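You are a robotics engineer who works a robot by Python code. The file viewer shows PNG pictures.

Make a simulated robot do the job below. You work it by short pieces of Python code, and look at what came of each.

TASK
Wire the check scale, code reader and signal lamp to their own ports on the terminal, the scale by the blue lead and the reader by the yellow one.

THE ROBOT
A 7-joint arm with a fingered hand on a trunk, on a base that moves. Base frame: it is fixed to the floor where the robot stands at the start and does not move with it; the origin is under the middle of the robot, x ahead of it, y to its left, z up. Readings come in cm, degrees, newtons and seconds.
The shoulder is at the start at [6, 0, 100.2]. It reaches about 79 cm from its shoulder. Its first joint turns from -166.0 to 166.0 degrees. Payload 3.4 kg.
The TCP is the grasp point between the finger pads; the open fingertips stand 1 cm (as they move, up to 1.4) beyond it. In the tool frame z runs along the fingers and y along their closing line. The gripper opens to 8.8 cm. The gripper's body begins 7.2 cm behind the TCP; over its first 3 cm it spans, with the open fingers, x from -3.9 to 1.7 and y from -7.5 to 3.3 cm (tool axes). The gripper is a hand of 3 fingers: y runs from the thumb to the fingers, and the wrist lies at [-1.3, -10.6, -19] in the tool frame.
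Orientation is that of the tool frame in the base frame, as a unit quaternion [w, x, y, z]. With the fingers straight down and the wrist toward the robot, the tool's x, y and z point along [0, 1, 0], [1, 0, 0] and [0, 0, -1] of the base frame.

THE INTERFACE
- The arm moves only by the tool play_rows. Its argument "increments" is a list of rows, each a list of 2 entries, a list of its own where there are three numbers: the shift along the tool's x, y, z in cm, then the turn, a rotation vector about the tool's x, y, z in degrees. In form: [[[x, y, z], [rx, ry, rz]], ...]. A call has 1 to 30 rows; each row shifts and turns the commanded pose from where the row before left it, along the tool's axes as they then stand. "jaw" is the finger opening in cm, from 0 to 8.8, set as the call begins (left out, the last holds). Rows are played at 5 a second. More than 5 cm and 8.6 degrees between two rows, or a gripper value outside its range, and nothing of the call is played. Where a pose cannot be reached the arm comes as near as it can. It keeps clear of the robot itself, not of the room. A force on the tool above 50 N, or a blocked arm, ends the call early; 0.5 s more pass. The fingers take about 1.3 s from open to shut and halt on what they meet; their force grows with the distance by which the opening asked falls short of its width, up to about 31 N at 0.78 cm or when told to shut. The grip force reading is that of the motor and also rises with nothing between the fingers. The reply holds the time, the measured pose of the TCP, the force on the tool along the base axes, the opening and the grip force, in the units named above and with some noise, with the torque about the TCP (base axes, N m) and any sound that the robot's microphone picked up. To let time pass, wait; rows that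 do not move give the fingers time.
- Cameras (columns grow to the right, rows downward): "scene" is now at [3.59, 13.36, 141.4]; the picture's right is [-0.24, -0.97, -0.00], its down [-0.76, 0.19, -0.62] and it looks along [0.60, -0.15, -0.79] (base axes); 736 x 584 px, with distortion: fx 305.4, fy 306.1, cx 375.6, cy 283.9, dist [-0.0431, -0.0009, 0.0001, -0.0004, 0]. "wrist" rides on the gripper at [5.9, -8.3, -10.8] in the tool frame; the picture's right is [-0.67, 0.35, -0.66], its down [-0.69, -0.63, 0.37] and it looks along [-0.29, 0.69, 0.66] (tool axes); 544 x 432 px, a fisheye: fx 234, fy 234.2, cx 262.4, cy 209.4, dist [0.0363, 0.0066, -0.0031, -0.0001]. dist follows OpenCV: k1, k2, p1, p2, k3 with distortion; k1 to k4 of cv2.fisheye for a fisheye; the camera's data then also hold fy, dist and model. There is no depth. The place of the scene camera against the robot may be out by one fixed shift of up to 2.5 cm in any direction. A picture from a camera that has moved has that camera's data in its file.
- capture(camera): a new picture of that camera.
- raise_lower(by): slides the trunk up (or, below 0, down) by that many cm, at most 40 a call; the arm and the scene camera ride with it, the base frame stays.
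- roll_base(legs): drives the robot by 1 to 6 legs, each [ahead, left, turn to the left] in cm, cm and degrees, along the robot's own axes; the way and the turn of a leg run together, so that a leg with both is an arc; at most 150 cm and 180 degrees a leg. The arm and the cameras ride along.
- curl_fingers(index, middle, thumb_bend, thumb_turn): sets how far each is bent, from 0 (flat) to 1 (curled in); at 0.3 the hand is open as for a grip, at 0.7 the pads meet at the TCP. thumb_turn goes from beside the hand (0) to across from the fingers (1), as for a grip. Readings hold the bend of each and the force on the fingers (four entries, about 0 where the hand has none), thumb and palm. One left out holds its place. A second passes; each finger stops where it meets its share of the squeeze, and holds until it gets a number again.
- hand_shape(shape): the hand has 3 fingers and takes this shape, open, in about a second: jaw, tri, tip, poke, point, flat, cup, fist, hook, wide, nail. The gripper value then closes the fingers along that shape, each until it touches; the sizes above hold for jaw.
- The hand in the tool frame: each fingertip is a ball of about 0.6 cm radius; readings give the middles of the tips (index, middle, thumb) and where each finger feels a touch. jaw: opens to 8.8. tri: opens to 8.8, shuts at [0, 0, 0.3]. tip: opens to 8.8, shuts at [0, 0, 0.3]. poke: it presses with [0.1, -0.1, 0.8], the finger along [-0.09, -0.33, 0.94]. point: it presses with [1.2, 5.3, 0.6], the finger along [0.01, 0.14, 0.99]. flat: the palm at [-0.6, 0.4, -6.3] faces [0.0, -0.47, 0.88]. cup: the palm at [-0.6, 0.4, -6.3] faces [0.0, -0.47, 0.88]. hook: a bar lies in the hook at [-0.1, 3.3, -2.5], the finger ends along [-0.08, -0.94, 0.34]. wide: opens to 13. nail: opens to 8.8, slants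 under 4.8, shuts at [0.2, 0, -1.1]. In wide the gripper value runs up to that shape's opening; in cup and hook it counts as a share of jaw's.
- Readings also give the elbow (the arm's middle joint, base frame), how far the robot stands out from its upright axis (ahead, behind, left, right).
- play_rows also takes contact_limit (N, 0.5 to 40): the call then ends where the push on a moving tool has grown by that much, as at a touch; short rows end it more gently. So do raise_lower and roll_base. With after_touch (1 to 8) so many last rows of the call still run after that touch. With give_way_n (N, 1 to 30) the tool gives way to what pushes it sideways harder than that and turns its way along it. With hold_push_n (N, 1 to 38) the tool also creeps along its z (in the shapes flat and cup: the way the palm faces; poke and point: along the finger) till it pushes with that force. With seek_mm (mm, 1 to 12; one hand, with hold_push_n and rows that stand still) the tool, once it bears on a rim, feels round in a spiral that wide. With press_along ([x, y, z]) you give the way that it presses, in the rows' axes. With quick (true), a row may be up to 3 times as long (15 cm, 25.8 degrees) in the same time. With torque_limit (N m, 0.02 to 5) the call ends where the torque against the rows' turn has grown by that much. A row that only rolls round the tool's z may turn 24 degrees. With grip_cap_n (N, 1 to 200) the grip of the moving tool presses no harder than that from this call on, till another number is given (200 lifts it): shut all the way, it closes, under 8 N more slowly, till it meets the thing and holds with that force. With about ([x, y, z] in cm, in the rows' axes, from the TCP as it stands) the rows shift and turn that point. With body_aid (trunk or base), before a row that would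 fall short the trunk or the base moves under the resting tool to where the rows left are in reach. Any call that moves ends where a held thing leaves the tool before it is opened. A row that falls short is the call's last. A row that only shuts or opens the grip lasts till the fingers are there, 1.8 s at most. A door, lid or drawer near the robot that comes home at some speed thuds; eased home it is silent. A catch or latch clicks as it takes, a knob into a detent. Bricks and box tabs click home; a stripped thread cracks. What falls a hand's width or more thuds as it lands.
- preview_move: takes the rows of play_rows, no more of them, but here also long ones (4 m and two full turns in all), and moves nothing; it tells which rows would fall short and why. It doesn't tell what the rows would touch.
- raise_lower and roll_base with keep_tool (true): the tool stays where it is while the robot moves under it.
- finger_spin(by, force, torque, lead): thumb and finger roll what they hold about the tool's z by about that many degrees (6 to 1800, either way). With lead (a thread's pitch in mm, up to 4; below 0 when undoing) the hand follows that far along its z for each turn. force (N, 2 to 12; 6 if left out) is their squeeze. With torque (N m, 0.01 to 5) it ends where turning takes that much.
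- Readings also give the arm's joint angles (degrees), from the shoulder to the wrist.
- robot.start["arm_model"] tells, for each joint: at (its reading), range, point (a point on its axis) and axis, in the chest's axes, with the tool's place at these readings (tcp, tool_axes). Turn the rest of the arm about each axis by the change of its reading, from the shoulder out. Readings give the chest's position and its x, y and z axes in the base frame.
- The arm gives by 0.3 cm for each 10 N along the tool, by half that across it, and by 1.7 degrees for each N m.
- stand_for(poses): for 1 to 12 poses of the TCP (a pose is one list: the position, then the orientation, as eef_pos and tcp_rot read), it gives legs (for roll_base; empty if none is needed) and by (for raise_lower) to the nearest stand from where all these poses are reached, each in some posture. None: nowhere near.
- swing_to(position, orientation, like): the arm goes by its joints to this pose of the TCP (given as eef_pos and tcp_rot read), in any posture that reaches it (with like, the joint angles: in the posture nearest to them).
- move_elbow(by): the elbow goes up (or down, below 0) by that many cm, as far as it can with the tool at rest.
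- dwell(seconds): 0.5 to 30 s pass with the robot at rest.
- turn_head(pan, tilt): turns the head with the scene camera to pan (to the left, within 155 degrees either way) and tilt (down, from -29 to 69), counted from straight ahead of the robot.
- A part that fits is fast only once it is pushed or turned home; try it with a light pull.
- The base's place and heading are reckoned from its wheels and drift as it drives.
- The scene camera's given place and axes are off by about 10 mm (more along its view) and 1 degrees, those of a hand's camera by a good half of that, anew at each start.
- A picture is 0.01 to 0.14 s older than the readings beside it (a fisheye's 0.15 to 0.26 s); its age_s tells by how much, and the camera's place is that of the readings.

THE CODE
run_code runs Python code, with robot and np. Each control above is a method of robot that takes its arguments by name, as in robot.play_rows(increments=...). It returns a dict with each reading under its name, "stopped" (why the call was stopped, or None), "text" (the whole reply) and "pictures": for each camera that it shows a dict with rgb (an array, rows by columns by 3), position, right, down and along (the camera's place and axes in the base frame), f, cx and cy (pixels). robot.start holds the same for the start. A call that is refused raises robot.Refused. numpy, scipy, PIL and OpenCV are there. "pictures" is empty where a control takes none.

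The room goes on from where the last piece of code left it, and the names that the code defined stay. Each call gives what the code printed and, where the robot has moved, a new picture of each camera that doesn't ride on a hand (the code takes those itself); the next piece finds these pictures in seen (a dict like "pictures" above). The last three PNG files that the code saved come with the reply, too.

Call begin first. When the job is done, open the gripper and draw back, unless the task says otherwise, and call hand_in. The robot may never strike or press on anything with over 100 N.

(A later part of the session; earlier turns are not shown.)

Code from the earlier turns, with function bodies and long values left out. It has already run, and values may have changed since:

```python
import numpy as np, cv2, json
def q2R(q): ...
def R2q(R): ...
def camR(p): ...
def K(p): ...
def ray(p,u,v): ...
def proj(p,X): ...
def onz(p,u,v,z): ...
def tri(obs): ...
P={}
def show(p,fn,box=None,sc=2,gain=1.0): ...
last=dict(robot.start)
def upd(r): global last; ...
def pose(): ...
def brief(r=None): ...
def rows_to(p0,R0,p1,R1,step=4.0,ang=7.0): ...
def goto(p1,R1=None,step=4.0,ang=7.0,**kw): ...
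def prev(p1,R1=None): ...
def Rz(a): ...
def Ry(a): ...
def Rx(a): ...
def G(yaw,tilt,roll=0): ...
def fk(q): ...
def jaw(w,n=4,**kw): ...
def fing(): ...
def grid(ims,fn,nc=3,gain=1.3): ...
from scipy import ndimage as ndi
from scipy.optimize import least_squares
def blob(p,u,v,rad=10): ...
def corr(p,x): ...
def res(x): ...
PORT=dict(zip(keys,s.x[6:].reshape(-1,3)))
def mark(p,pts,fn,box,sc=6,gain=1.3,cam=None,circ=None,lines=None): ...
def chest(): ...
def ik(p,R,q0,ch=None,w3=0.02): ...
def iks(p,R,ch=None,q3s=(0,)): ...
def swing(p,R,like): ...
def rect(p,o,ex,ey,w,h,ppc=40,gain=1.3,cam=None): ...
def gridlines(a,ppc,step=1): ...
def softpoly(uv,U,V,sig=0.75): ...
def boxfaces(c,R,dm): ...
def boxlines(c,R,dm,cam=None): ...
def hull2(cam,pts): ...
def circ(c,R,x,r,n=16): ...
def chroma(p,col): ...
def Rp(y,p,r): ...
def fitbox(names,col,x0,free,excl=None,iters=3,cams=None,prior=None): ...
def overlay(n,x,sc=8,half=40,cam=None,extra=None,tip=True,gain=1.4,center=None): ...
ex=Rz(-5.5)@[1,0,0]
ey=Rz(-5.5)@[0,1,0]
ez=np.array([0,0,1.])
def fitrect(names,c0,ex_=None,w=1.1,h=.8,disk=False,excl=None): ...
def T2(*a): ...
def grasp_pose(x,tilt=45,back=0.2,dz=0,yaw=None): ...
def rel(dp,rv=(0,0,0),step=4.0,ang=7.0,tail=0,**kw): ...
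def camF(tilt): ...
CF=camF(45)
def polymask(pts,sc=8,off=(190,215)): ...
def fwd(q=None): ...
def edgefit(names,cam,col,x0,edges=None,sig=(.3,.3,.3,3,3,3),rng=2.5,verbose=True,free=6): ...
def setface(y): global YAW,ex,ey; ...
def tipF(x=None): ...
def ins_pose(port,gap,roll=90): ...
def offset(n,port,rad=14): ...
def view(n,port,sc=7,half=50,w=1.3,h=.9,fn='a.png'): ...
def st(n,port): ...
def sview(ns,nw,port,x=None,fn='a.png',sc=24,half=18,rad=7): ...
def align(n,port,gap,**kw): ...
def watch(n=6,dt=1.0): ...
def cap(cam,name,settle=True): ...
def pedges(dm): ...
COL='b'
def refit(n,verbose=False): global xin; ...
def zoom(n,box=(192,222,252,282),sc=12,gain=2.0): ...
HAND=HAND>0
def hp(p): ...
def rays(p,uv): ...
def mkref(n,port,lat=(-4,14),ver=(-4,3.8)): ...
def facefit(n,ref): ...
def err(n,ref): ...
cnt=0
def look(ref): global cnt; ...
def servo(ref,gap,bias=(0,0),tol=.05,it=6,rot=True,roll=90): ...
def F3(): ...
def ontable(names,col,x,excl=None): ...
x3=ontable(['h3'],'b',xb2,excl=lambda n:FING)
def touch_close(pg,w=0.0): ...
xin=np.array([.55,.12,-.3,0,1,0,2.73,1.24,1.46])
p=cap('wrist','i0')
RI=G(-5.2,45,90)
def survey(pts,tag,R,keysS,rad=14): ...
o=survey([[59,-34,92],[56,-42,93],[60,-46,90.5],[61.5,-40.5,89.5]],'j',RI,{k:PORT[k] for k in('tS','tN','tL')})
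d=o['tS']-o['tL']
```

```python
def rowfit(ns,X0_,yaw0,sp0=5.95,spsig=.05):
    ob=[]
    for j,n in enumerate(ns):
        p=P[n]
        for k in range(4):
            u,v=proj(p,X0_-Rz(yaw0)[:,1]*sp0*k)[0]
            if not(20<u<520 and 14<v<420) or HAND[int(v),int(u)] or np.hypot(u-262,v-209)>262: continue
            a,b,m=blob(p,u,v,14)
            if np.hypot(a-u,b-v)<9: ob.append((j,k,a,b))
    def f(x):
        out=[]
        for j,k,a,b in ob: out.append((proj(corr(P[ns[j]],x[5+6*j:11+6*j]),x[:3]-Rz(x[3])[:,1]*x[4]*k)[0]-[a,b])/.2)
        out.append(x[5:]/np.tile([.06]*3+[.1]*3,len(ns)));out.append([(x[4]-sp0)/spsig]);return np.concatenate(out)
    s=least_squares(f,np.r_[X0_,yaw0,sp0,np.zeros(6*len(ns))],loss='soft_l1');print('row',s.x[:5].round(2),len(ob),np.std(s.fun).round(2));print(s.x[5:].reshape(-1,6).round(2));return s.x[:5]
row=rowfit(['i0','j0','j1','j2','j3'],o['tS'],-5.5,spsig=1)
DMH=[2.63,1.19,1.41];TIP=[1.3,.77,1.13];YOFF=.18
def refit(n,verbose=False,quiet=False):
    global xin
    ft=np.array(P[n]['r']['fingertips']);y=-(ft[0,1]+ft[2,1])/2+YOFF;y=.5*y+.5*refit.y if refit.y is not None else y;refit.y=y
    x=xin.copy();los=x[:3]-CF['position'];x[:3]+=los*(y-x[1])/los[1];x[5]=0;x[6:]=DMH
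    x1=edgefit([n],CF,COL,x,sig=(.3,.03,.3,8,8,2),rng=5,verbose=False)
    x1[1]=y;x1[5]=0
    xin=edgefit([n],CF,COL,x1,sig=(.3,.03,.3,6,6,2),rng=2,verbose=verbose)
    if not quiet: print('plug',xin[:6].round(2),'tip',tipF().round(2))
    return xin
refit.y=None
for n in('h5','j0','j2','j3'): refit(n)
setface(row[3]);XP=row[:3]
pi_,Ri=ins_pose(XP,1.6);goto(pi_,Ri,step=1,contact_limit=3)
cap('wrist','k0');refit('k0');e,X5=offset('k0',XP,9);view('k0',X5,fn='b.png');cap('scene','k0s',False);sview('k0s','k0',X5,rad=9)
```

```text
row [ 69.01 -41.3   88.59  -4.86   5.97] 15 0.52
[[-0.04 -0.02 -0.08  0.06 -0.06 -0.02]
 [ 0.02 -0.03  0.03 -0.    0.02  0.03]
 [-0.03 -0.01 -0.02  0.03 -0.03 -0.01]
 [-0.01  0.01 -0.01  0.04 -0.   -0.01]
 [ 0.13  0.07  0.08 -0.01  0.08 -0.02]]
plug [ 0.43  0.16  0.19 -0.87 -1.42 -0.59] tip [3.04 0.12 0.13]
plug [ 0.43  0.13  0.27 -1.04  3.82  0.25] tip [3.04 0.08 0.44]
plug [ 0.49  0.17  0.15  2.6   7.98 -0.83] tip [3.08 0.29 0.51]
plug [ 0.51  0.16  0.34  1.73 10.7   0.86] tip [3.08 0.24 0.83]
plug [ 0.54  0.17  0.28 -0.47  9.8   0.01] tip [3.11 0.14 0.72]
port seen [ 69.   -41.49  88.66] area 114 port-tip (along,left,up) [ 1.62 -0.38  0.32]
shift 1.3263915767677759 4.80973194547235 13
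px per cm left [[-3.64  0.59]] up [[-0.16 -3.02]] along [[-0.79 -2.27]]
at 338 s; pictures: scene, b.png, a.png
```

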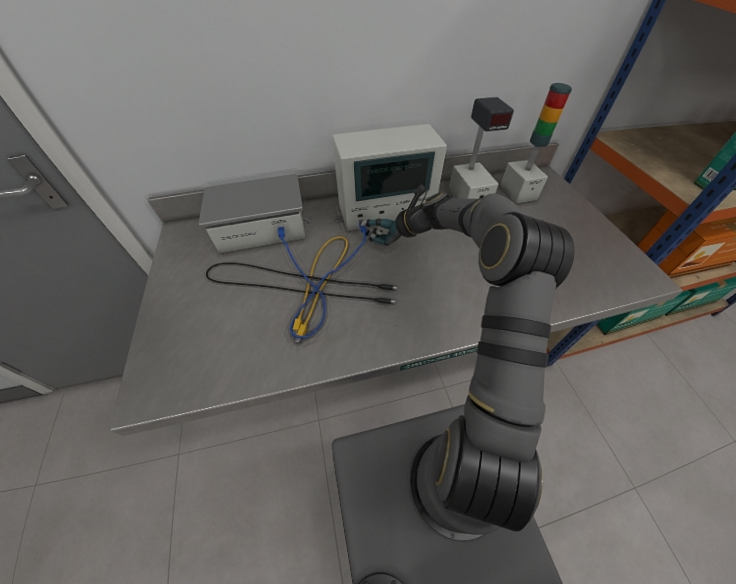

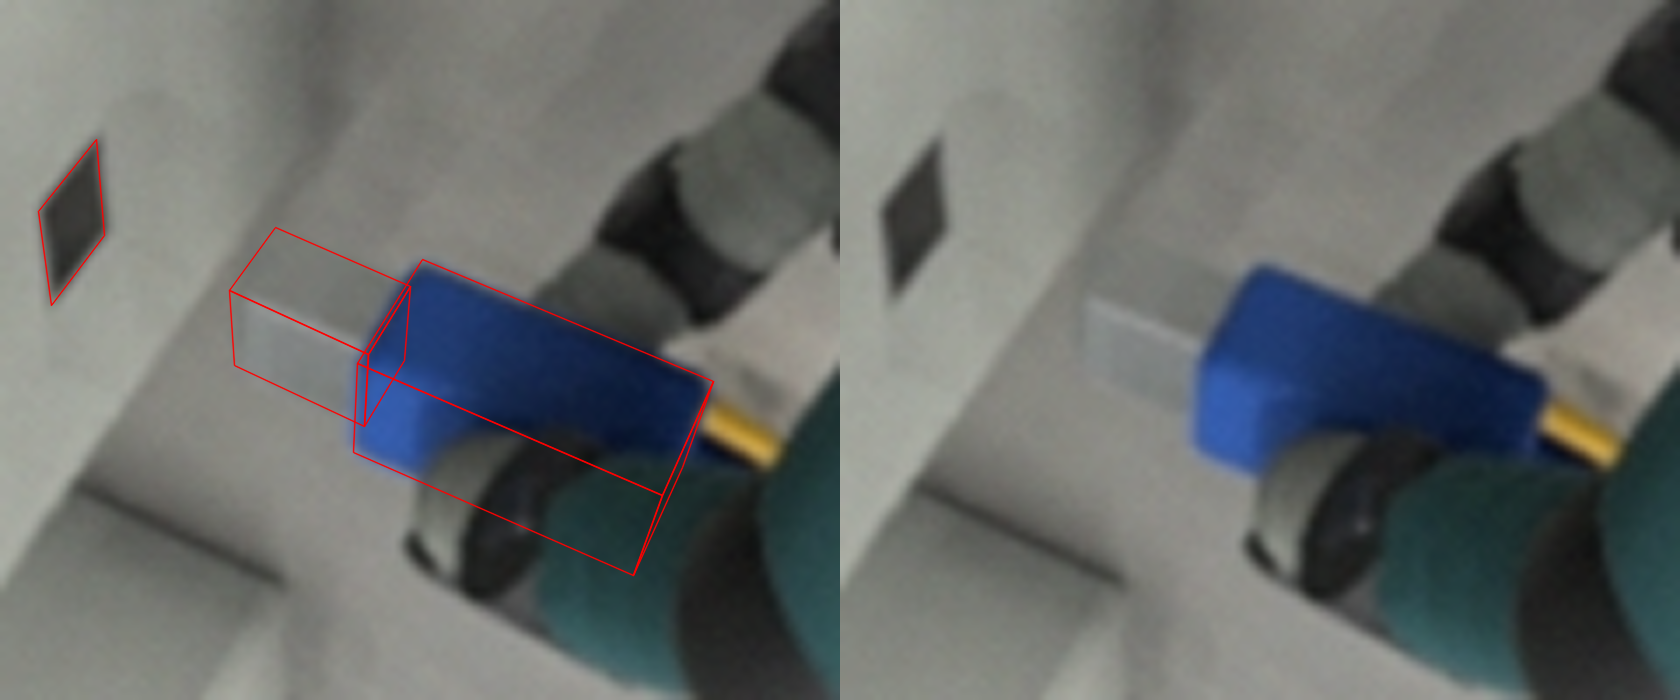

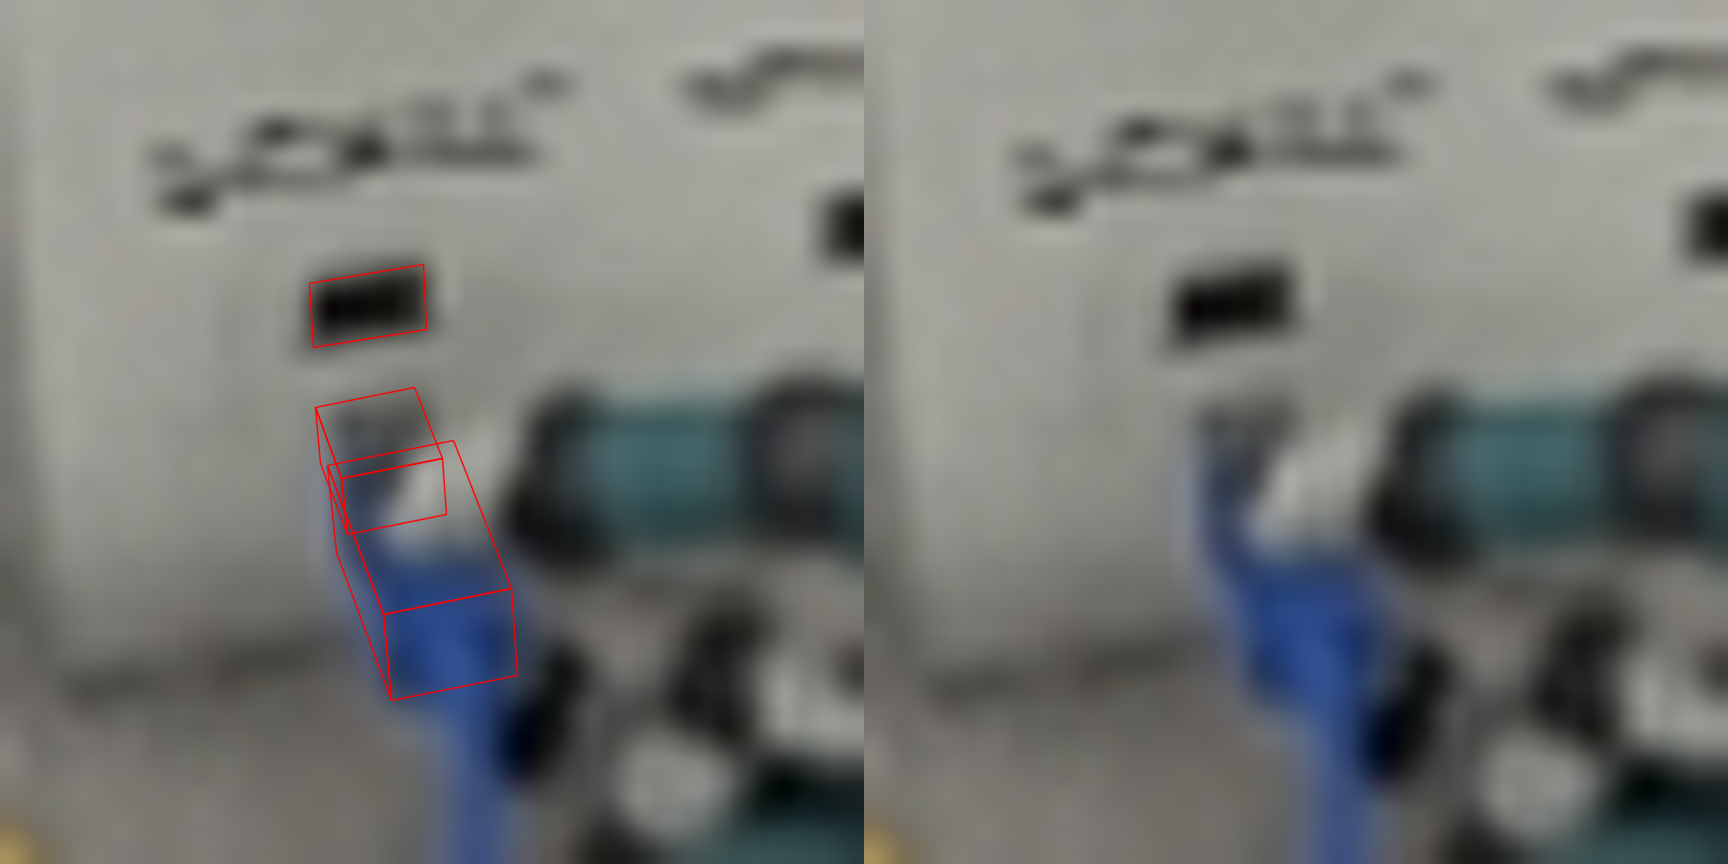

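```python
row2=rowfit(['i0','j0','j1','j2','j3','k0'],XP,YAW,5.97,spsig=.05);XP=row2[:3]
def ref_from(n,port,**kw):
    e,Xs=offset(n,port,9);return mkref(n,Xs,**kw)
REF=ref_from('k0',XP,lat=(-14,2.5),ver=(-4,4))
def look(ref):
    global cnt;cnt+=1;n='g%d'%cnt;cap('wrist',n);refit(n,quiet=True);e=err(n,ref);F=np.array(last['mean force']);print('   plug',xin[:5].round(2),'F',np.round([F@ex,F@ey,F[2]],1),'grip',last['finger forces'][0],last.get('heard') or '');return n,e
def zoom(n,sc=12,gain=2.0):
    u,v=proj(CF,tipF())[0].astype(int);box=(u-22,v-26,u+38,v+34)
    a=np.clip(P[n]['rgb'].astype(float)*gain,0,255).astype(np.uint8)[box[1]:box[3],box[0]:box[2]];return cv2.resize(a,None,fx=sc,fy=sc,interpolation=cv2.INTER_CUBIC)
n,ok=servo(REF,.8,(.1,-.05),tol=.12,it=4);print(ok)
n,ok=servo(REF,.3,(.1,-.05),tol=.07,it=7);print(ok)
if ok:
    r=rel(ex*1.0,step=.1,contact_limit=3);n2,e=look(REF);grid([zoom(n),zoom(n2)],'a.png',2,1)
```

```text
row [ 69.09 -41.27  88.53  -4.83   5.99] 17 0.53
[[-0.06 -0.01 -0.08  0.05 -0.06 -0.03]
 [ 0.01 -0.02  0.06 -0.    0.02  0.02]
 [-0.04 -0.02 -0.02  0.04 -0.03 -0.01]
 [-0.03 -0.02 -0.    0.07 -0.   -0.01]
 [ 0.11  0.05  0.11 -0.01  0.09 -0.02]
 [ 0.04  0.05 -0.02 -0.06 -0.02  0.02]]
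port seen [ 69.08 -41.37  88.56] area 116 port-tip (along,left,up) [ 1.7  -0.25  0.22]
ref px 5885
g21 cam corr [-0.01  0.   -0.    0.   -0.04 -0.05] rms 0.009 | port-tip [ 1.69 -0.26  0.22] | plug yaw,pitch [ 0.9 -1.9]
   plug [ 0.55  0.17  0.27 -0.78  9.86] F [-0.1 -0.4 -0.1] grip 12.5 
g22 cam corr [-0.11 -0.   -0.09 -0.01 -0.1  -0.09] rms 0.017 | port-tip [ 0.79 -0.03  0.11] | plug yaw,pitch [-1.1  0.2]
   plug [ 0.54  0.17  0.29 -0.24 10.69] F [-0.1 -0.1 -0.4] grip 12.4 
True
g23 cam corr [-0.1  -0.01 -0.08 -0.02 -0.01 -0.1 ] rms 0.018 | port-tip [ 0.79 -0.06  0.13] | plug yaw,pitch [-0.3 -0.3]
   plug [ 0.54  0.17  0.28 -0.78  9.95] F [-0.2 -0.2 -0.5] grip 12.4 
g24 cam corr [ 0.04 -0.11 -0.14  0.01 -0.1  -0.06] rms 0.02 | port-tip [ 0.32 -0.17  0.01] | plug yaw,pitch [-0.1 -0.3]
   plug [ 0.53  0.17  0.29 -0.72  9.69] F [-0.2  0.4  0.2] grip 12.3 
True
STOP stopped in row 9: the force on the tool changed by as much as was asked; the commanded pose now lies on the row's line, as far along as the tool got
g25 cam corr [-0.11  0.03 -0.06  0.   -0.12 -0.11] rms 0.026 | port-tip [-0.28  0.08  0.01] | plug yaw,pitch [-4.8 -0.3]
   plug [ 0.47  0.16  0.27 -0.99 14.37] F [ 0.3 -0.4  1.9] grip 27.2
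at 345 s; pictures: scene, a.png
```

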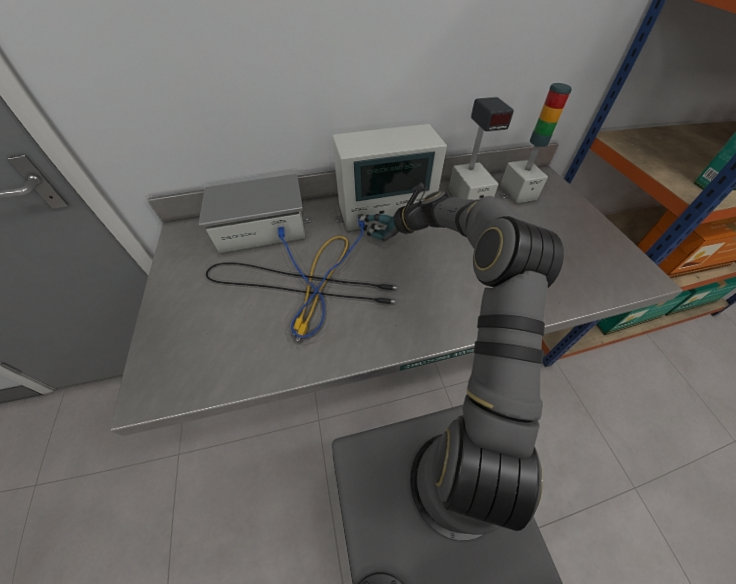

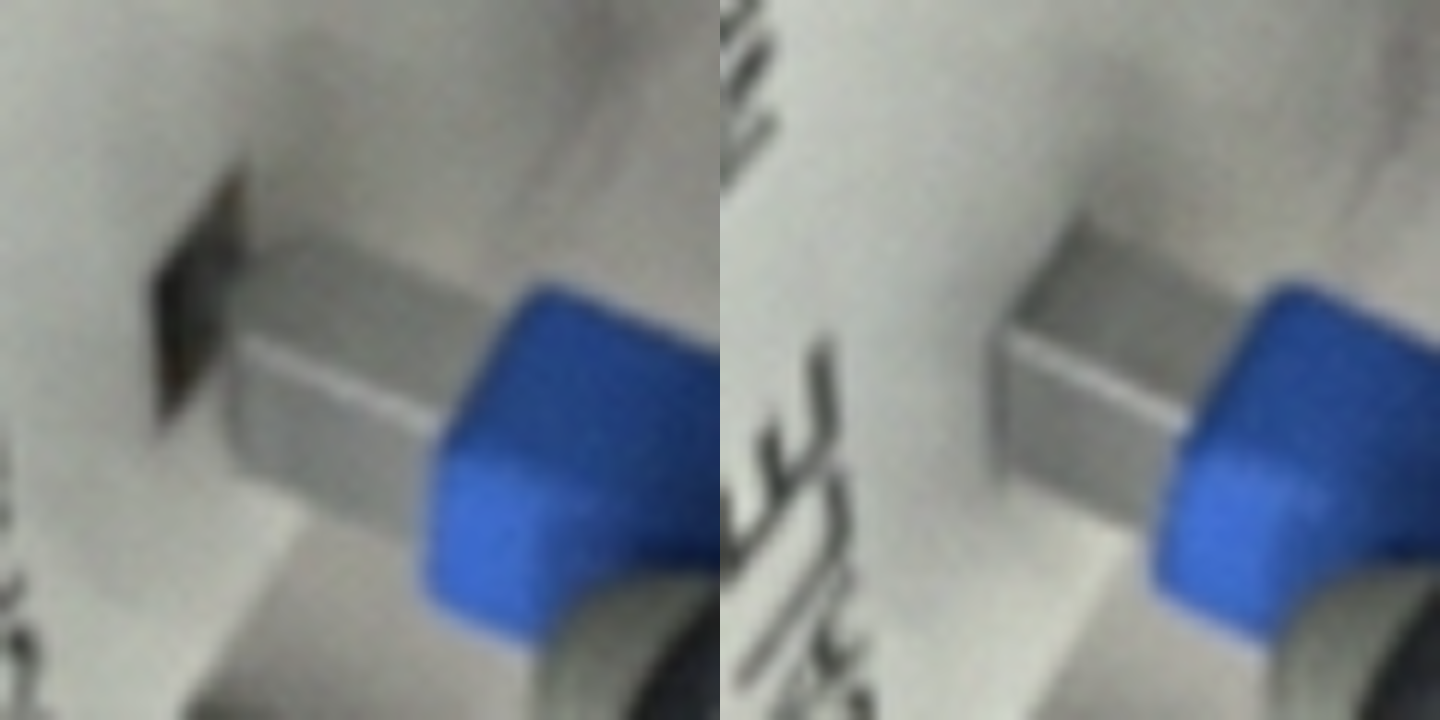

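```python
rel(-ey*.27+ez*.07+ex*.05,step=.1);n,e=look(REF)
r=rel(ex*.8,step=.1,contact_limit=6);print(r.get('heard'));n2,e=look(REF);grid([zoom(n),zoom(n2)],'a.png',2,1)
```

```text
g26 cam corr [-0.04  0.01 -0.02 -0.02 -0.03 -0.19] rms 0.028 | port-tip [-0.26  0.01  0.06] | plug yaw,pitch [-0.5 -1.7]
   plug [ 0.46  0.14  0.21 -2.23 10.17] F [-1.5  0.5 -0.8] grip 14.5 
STOP stopped in row 6: the force on the tool changed by as much as was asked; the commanded pose now lies on the row's line, as far along as the tool got
None
g27 cam corr [ 0.01 -0.05 -0.16  0.   -0.19  0.02] rms 0.032 | port-tip [-0.48  0.01  0.05] | plug yaw,pitch [ 0.9 -1.3]
   plug [ 0.38  0.15  0.23 -1.8   8.75] F [-1.1  0.3  0.5] grip 15.0
at 349 s; pictures: scene, a.png
```

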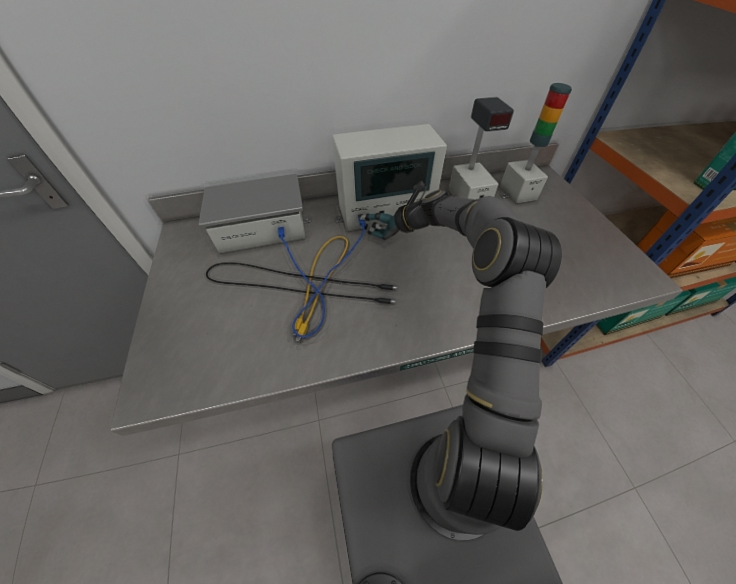

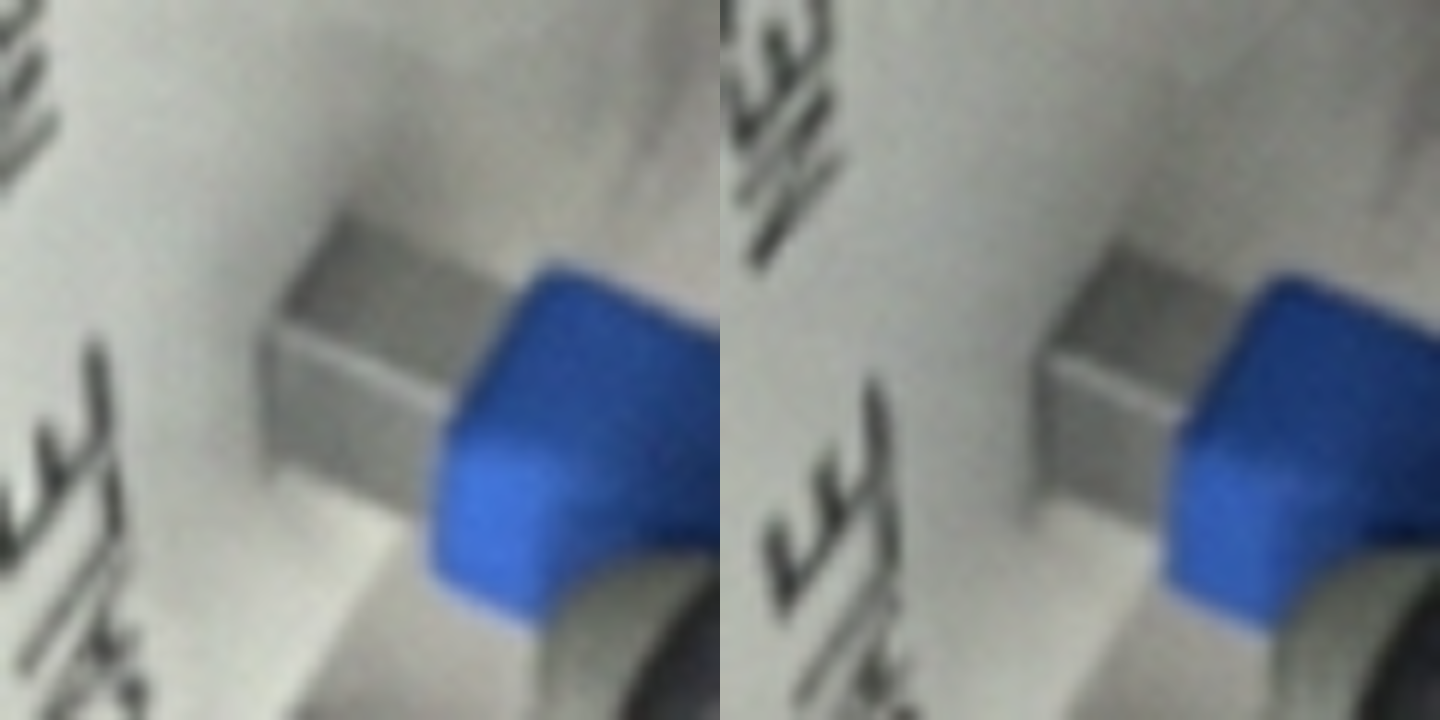

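```python
r=rel(ex*1.9,step=.1,contact_limit=17);print(r.get('heard'),r['ft_force']);n2,e=look(REF);grid([zoom(n),zoom(n2)],'a.png',2,1)
```

```text
STOP stopped in row 19: the force on the tool changed by as much as was asked; the commanded pose now lies on the row's line, as far along as the tool got
snap [-7.2, -0.5, 0.2]
g28 cam corr [-0.06 -0.1  -0.13  0.06 -0.2  -0.13] rms 0.048 | port-tip [-1.22 -0.03  0.02] | plug yaw,pitch [ 2.2 -0.1]
   plug [ 0.2   0.1   0.11 -0.5   8.06] F [-7.  -0.9  0.9] grip 29.7
at 354 s; pictures: scene, a.png
```

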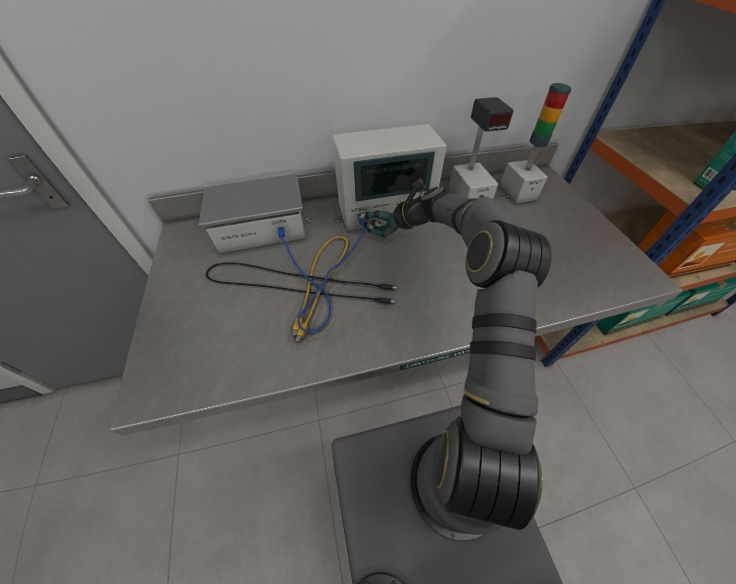

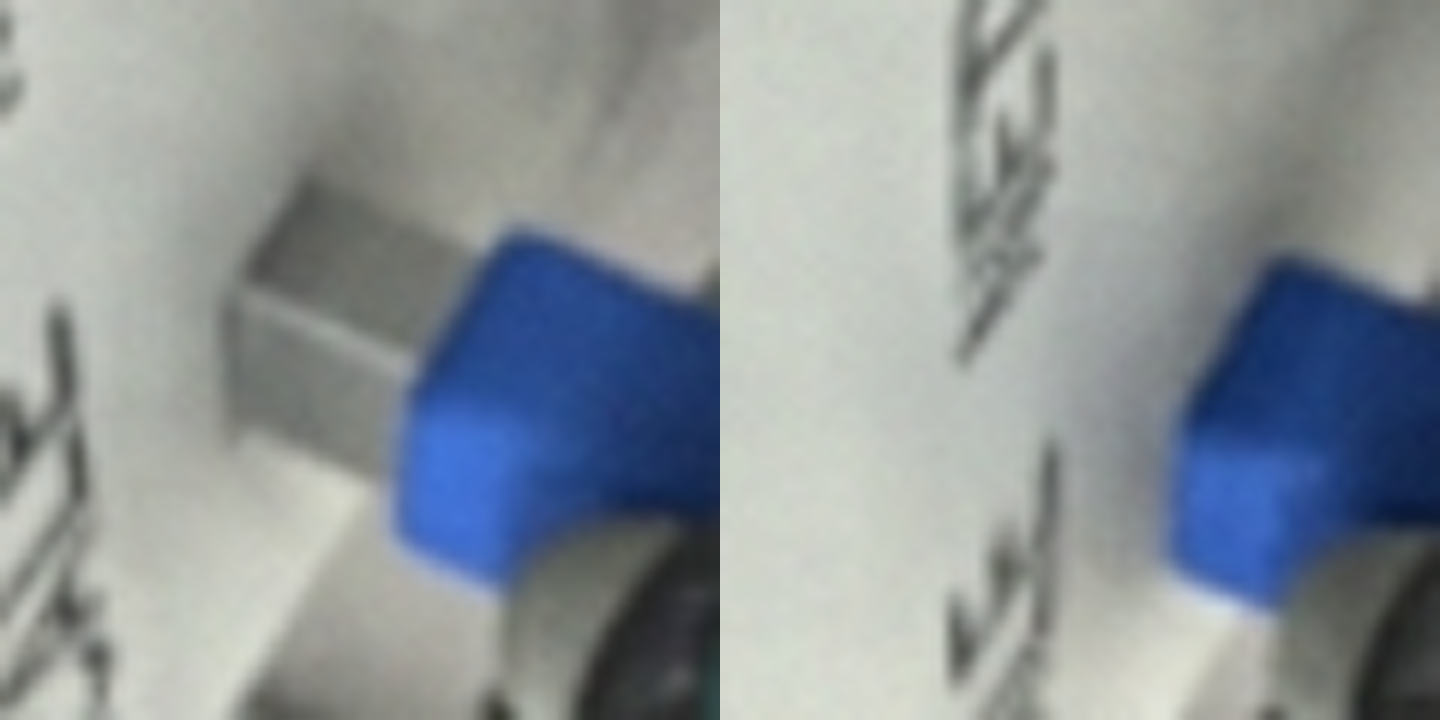

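```python
def finish(pull=2.5,w=2.8):
    for i in range(10):
        r=rel(-ex*.13,tail=2);print(F3(),end=' ')
        if r.get('heard'): print('HEARD',r['heard'])
        if F3()[0]>pull: break
    print()
    for i in range(6):
        r=rel(ex*.15,tail=2);print(F3(),end=' ')
        if F3()[0]<-2: break
    rel(-ex*.1,tail=2);print(F3())
    jaw(w,6);print(F3())
    zt=pose()[1][:,2]
    rel(-zt*2.5,step=.5,contact_limit=3)
    rel(-zt*3-ex*1.5+ez*3,step=1,contact_limit=4);brief()
finish()
p=cap('wrist','r2');show(p,'a.png',gain=1.4)
goto([55,-44,102],G(-5,45,90))
p=cap('scene','r2s');show(p,'b.png',(190,190,430,380),5,1.4)
```

```text
[-4.9 -0.9  1.2] [-2.4 -1.6  0.9] [ 0.  -2.   1.6] [ 3.4 -1.5  1.3] 
[ 0.7 -2.5  1.4] [-1.  -2.1  1.5] [-3.9 -2.1  2.2] [-3.  -1.9  0.6]
[-0.5 -0.5 -0.2]
{'t': 366.1, 'stopped': None, 'eef_pos': [62.51, -45.12, 91.41], 'tcp_rot': [0.666, -0.664, 0.239, -0.242], 'ft_force': [-0.4, 0.3, 0.8], 'torque': [0.03, 0.01, -0.01], 'width': 2.86, 'gripper_force': 0.1, 'joint angles': [37.0, 45.9, 23.2, 79.8, 46.1, 53.1, 74.6], 'elbow': [22.47, -50.82, 115.41]}
at 368 s; pictures: scene, a.png, b.png
```

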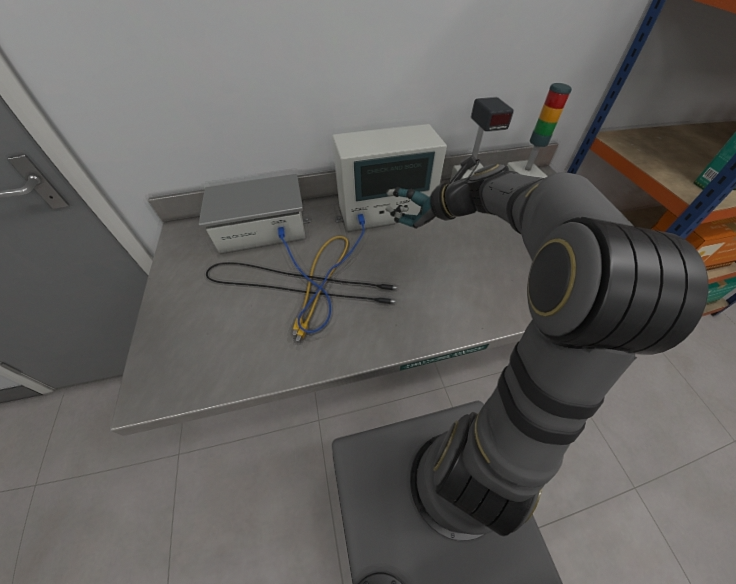

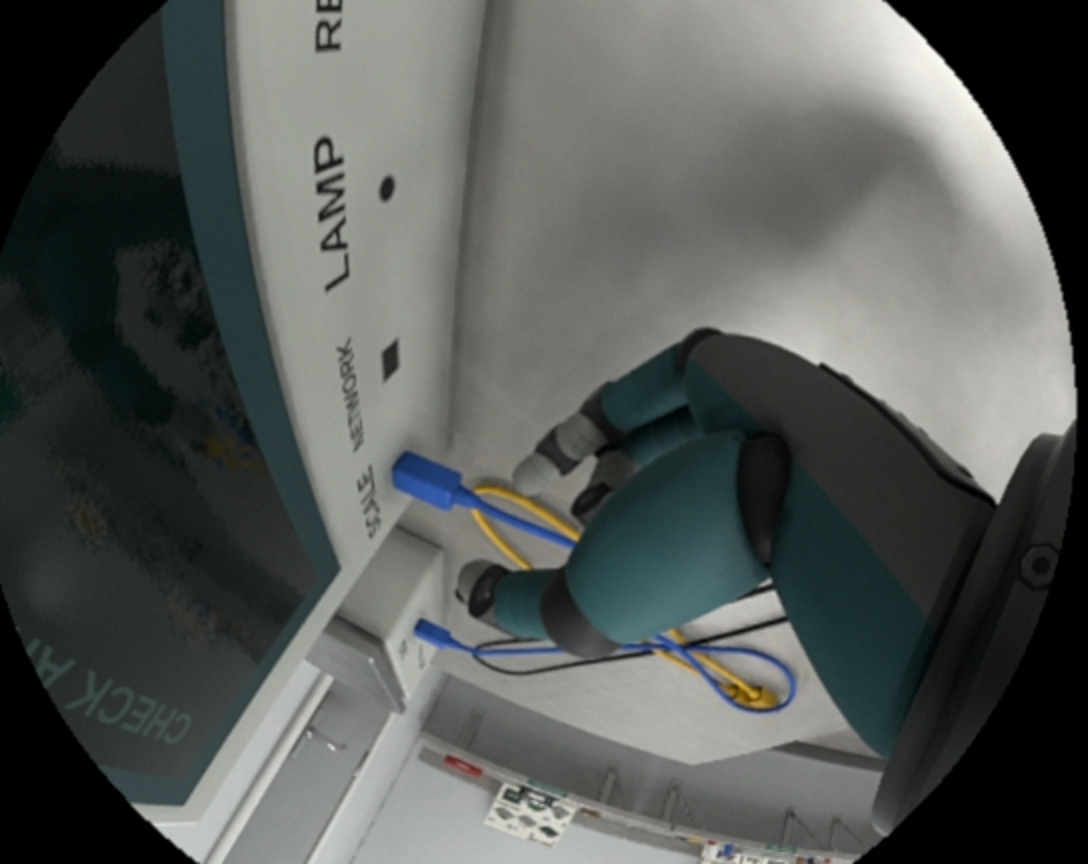

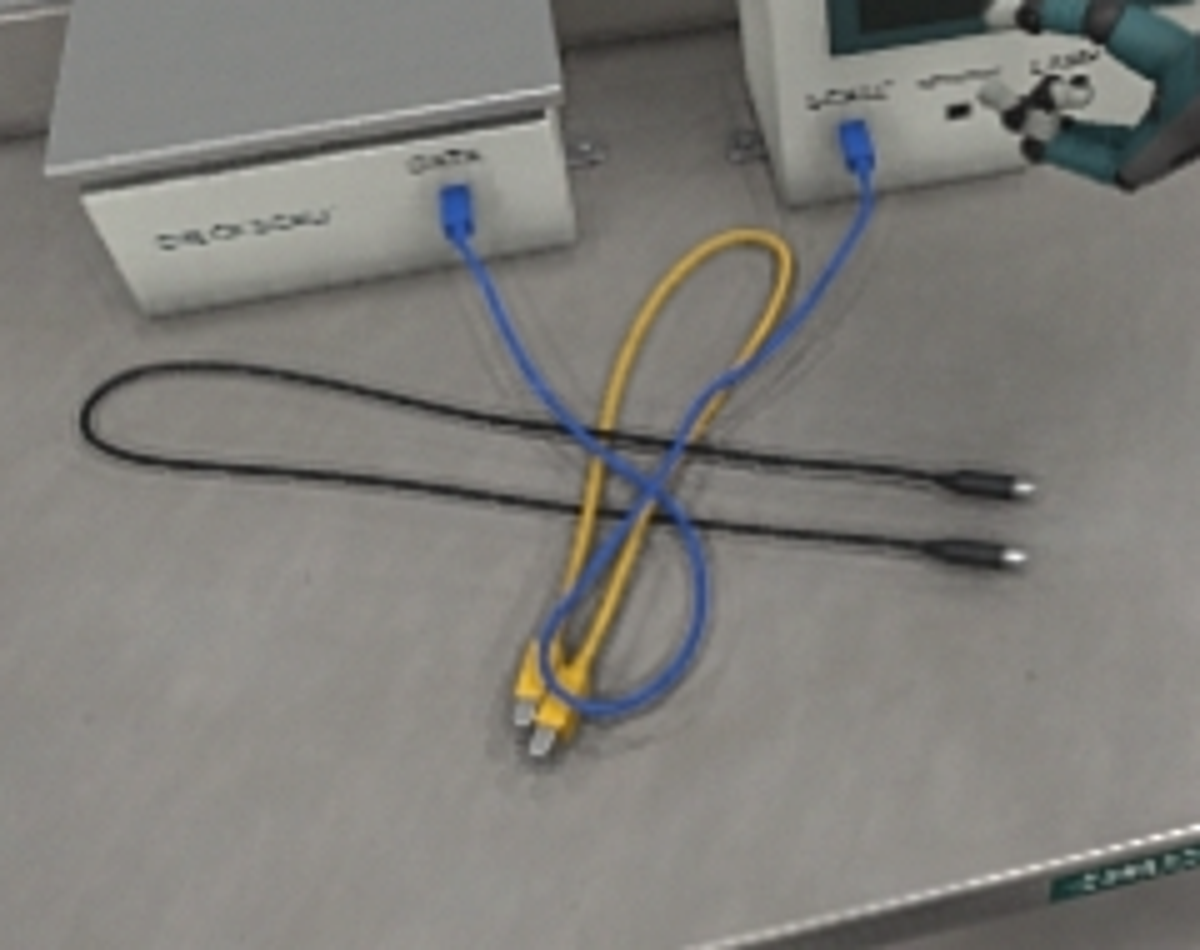

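```python
print(onz(P['r2s'],190+540/5,190+715/5,84.3))
for yw,t in[(160,45),(160,20),(160,0),(-20,0),(-20,-20),(-20,15),(90,45),(120,45),(-120,45),(-100,45)]:
    print(yw,t);iks([41,-19,85],G(yw,t))
goto([50,-32,104],G(-5,30,45),ang=6)
goto([42,-24,98],G(-15,10,0),ang=6);brief()
show(cap('wrist','m0'),'a.png',gain=1.3)
goto([36,-22,92],G(-20,10,0),ang=6);brief()
show(cap('wrist','m1'),'b.png',gain=1.3)
```

```text
[ 40.04145896 -18.99429809  84.3       ]
160 45
   0 [[-9, 42, 0, 91, 53, 78, -76], [-9, 42, 0, 91, -126, -78, 103], [38, 75, 73, 91, 164, -63, 146]]
160 20
   0 [[-14, 25, 0, 109, 52, 55, -89], [-14, 25, 0, 109, -127, -55, 90], [42, 55, 73, 109, 164, -42, 139]]
160 0
   0 [[-19, 13, 0, 122, 58, 35, -102], [-19, 13, 0, 122, -121, -35, 77], [46, 38, 74, 122, 164, -23, 135]]
-20 0
   0 [[-43, 39, 0, 83, -18, 90, 153], [-43, 39, 0, 83, 161, -90, -26]]
-20 -20
   0 [[-36, 48, 0, 68, -9, 103, 136], [-29, 48, 12, 68, 164, -104, -39]]
-20 15
   0 [[-48, 35, 0, 91, -27, 83, 168], [-48, 35, 0, 91, 152, -83, -11], [-8, 50, 56, 91, -56, 101, -172]]
90 45
   0 [[-15, 11, 0, 144, 131, 37, -99], [-15, 11, 0, 144, -48, -37, 80]]
120 45
   0 [[-6, 23, 0, 124, 84, 51, -81], [-6, 23, 0, 124, -95, -51, 98], [59, 63, 75, 124, 164, -18, 170]]
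-120 45
   0 []
-100 45
   0 []
{'t': 373.4, 'stopped': None, 'eef_pos': [42.12, -24.08, 97.84], 'tcp_rot': [0.008, 0.987, -0.13, 0.089], 'ft_force': [0.5, -0.2, 0.5], 'torque': [-0.02, 0.03, 0.0], 'width': 2.86, 'gripper_force': 0.1, 'joint angles': [-1.7, 26.3, 50.8, 90.1, -43.8, 103.9, 159.2], 'elbow': [19.72, -35.76, 122.17]}
{'t': 375.1, 'stopped': None, 'eef_pos': [35.82, -21.98, 92.06], 'tcp_rot': [0.018, 0.981, -0.172, 0.085], 'ft_force': [0.1, 0.6, -0.3], 'torque': [-0.01, 0.0, -0.02], 'width': 2.86, 'gripper_force': 0.0, 'joint angles': [-11.6, 23.0, 43.3, 102.9, -34.2, 96.1, 172.8], 'elbow': [18.38, -33.9, 122.43]}
at 376 s; pictures: scene, a.png, b.png
```

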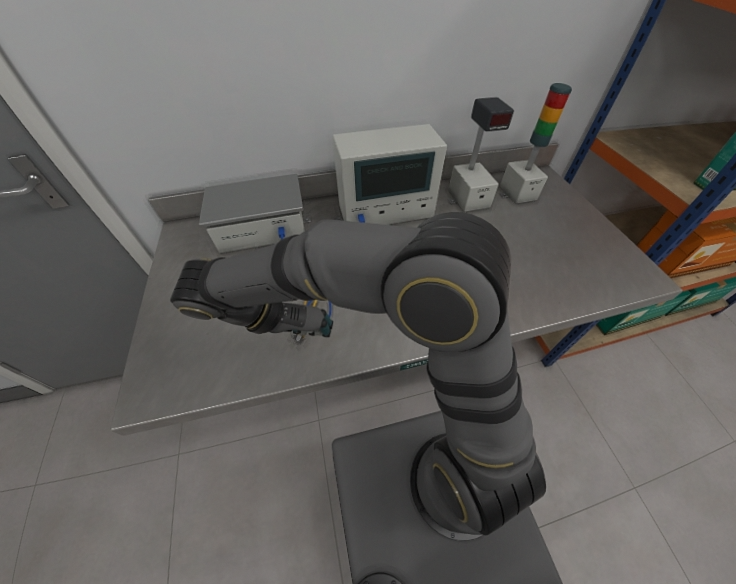

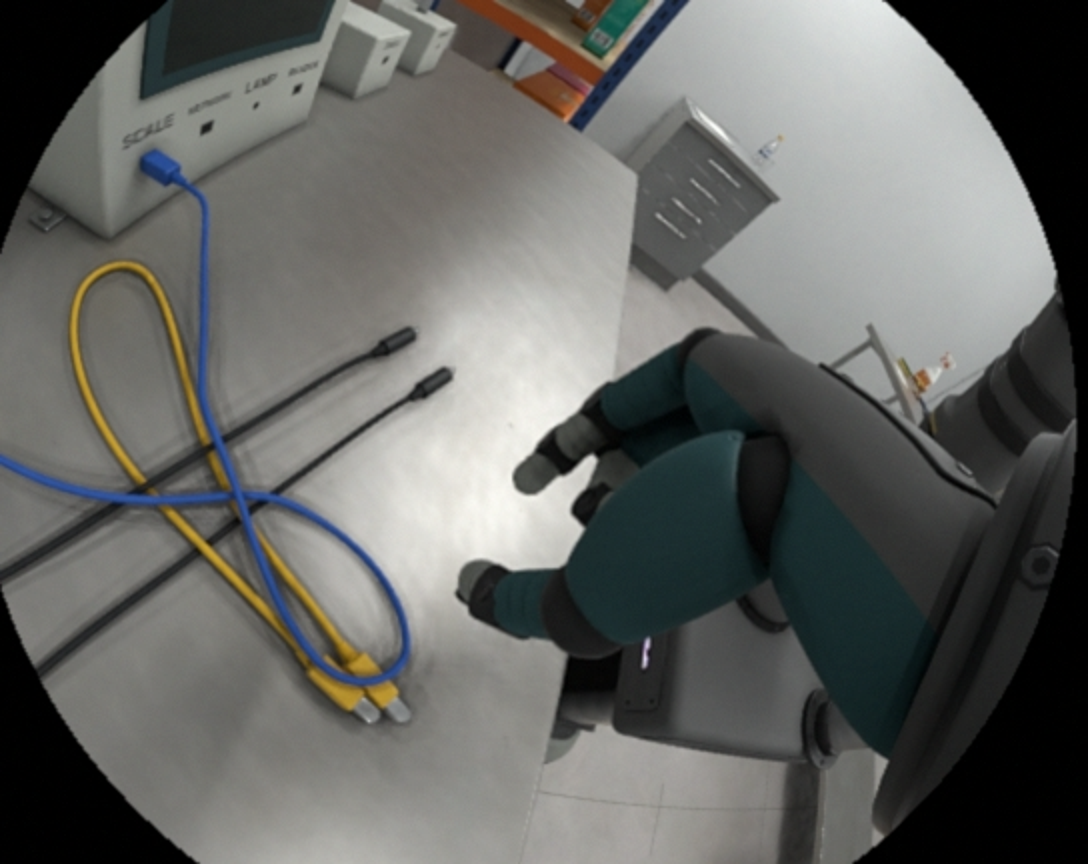

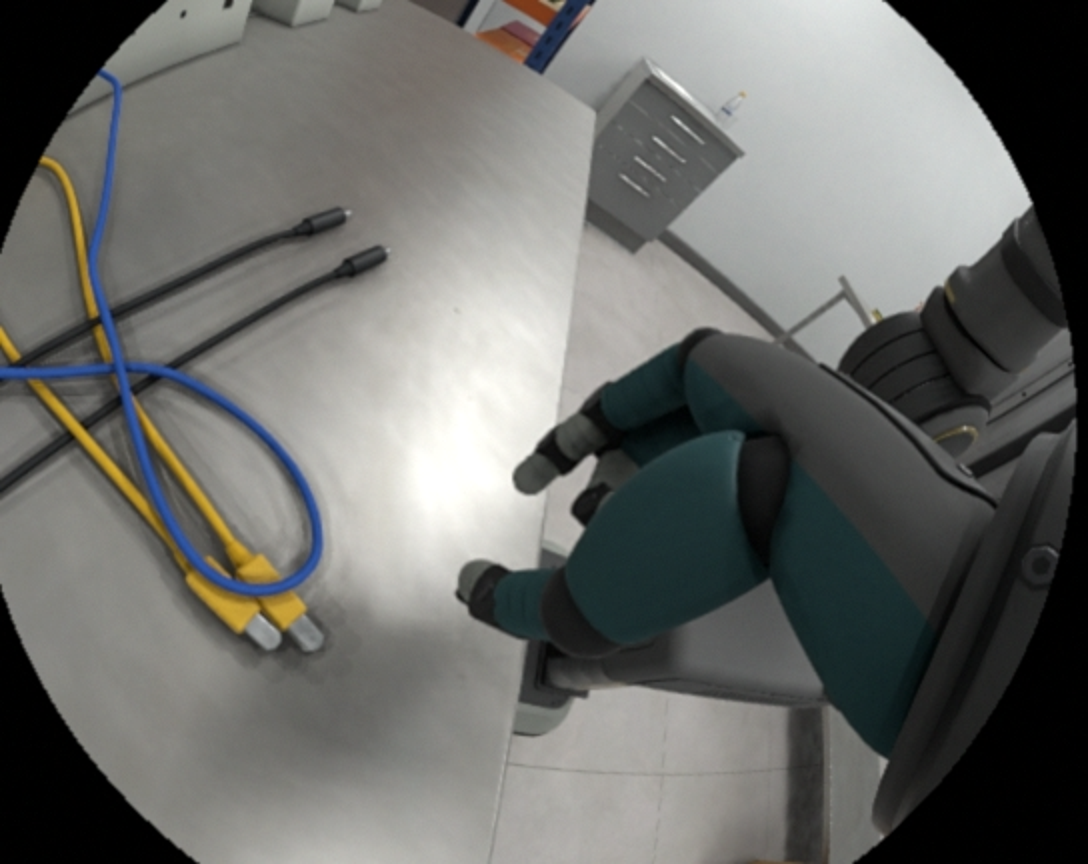

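```python
def depthscan(n0,u,v,others,col,zs=np.arange(83.6,92,.05)):
    c=chroma(P[n0],col);w=c[int(v)-4:int(v)+5,int(u)-4:int(u)+5].clip(15)-15;cy_,cx_=ndi.center_of_mass(w);u=int(u)-4+cx_;v=int(v)-4+cy_
    Xs=np.array([onz(P[n0],u,v,z) for z in zs]);sc=0
    for n in others:
        uv=proj(P[n],Xs);sc=sc+ndi.map_coordinates(ndi.gaussian_filter(chroma(P[n],col),1),[uv[:,1],uv[:,0]],order=1)
    return Xs[sc.argmax()].round(2),round(sc.max())
for u,v in[(60,185),(90,189),(120,208),(145,232),(157,255),(158,275),(148,290),(125,296),(100,280),(80,252),(66,210)]:
    print((u,v),depthscan('m1',u,v,['m0'],'b'))
grid([gridlines(rect(P[n],[42,-21,85.1],[0,-1,0],[-1,0,0],18,18,40),40) for n in('m0','m1')],'a.png',2,1)
```

```text
(60, 185) (array([ 51.7 , -26.13,  83.95]), 58)
(90, 189) (array([ 48.83, -26.74,  84.4 ]), 48)
(120, 208) (array([ 45.53, -26.12,  84.55]), 42)
(145, 232) (array([ 42.74, -24.94,  84.3 ]), 34)
(157, 255) (array([ 41.18, -23.6 ,  83.6 ]), 37)
(158, 275) (array([ 40.65, -21.66,  84.55]), 41)
(148, 290) (array([ 41.13, -20.26,  84.95]), 49)
(125, 296) (array([ 42.65, -19.28,  85.35]), 41)
(100, 280) (array([ 44.98, -19.9 ,  83.6 ]), 45)
(80, 252) (array([ 47.25, -21.49,  83.6 ]), 48)
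(66, 210) (array([ 50.02, -24.25,  83.75]), 49)
at 376 s; pictures: a.png
```

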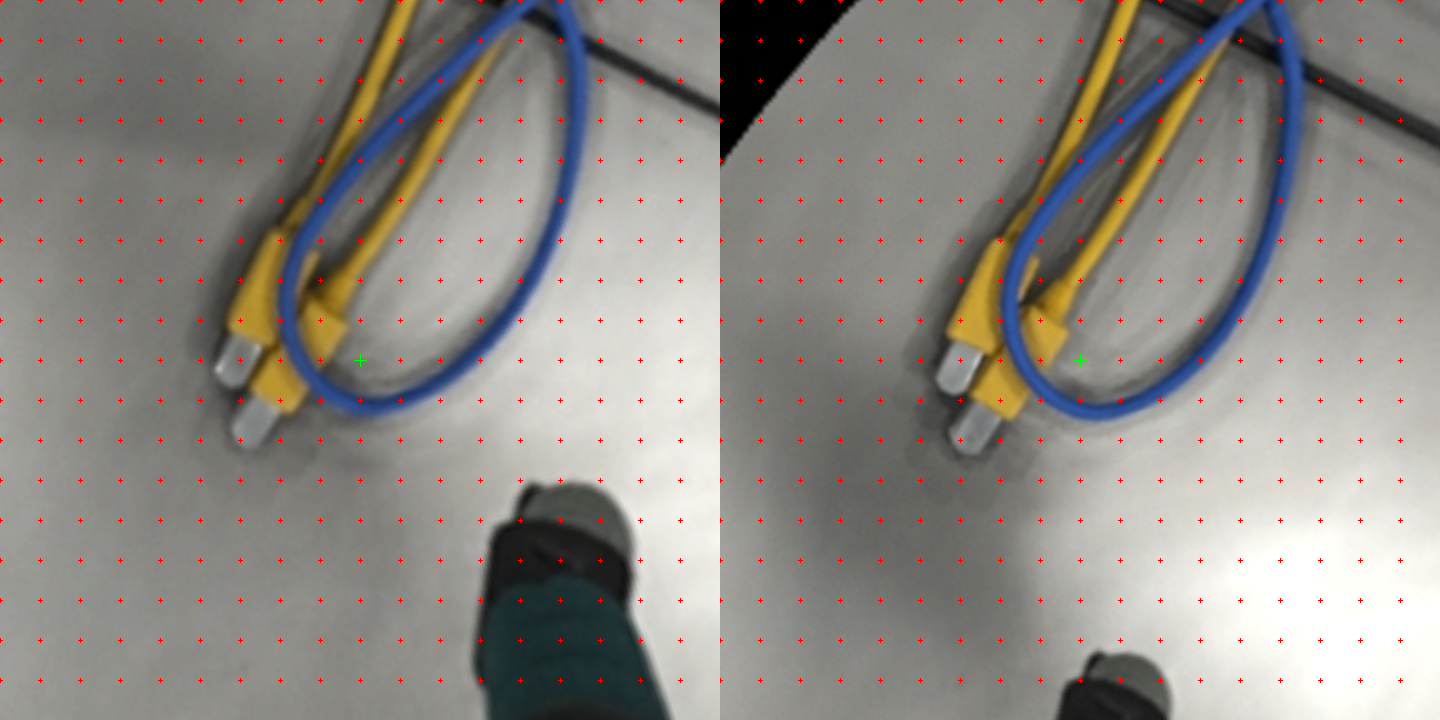

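```python
goto([40,-24,98],G(20,5));goto([41,-24,98],G(128,0),ang=7);brief()
a=cap('wrist','m2')
jaw(2.2,3)
goto([41.7,-23.6,88],G(128,0));brief();b=cap('wrist','m3')
show(b,'b.png',gain=1.3)
for u,v in[(145,232),(157,255),(158,275),(148,290),(125,296)]:
    print((u,v),depthscan('m1',u,v,['m0','m2','m3'],'b'))
grid([gridlines(rect(P[n],[42,-21,84.7],[0,-1,0],[-1,0,0],14,14,40),40) for n in('m1','m2','m3')],'a.png',3,1)
```

```text
{'t': 381.0, 'stopped': None, 'eef_pos': [41.17, -23.99, 97.98], 'tcp_rot': [0.001, 0.44, 0.898, 0.004], 'ft_force': [-0.8, -0.2, 0.2], 'torque': [0.01, 0.0, 0.0], 'width': 2.86, 'gripper_force': 0.1, 'joint angles': [-33.1, -12.0, -14.3, 124.6, 21.4, 34.4, -38.9], 'elbow': [4.69, -39.31, 125.68]}
{'t': 383.9, 'stopped': None, 'eef_pos': [41.84, -23.54, 88.13], 'tcp_rot': [-0.003, 0.435, 0.9, -0.002], 'ft_force': [1.0, 0.2, -0.4], 'torque': [-0.03, 0.01, 0.0], 'width': 2.04, 'gripper_force': 0.2, 'joint angles': [-37.8, 1.0, -20.0, 131.8, 50.0, 20.5, -68.9], 'elbow': [9.88, -36.62, 125.66]}
(145, 232) (array([ 42.76, -25.14,  83.85]), 83)
(157, 255) (array([ 41.21, -23.42,  84.1 ]), 139)
(158, 275) (array([ 40.63, -21.73,  84.3 ]), 137)
(148, 290) (array([ 41.08, -20.44,  84.1 ]), 113)
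(125, 296) (array([ 42.63, -19.19,  85.9 ]), 110)
at 384 s; pictures: scene, b.png, a.png
```

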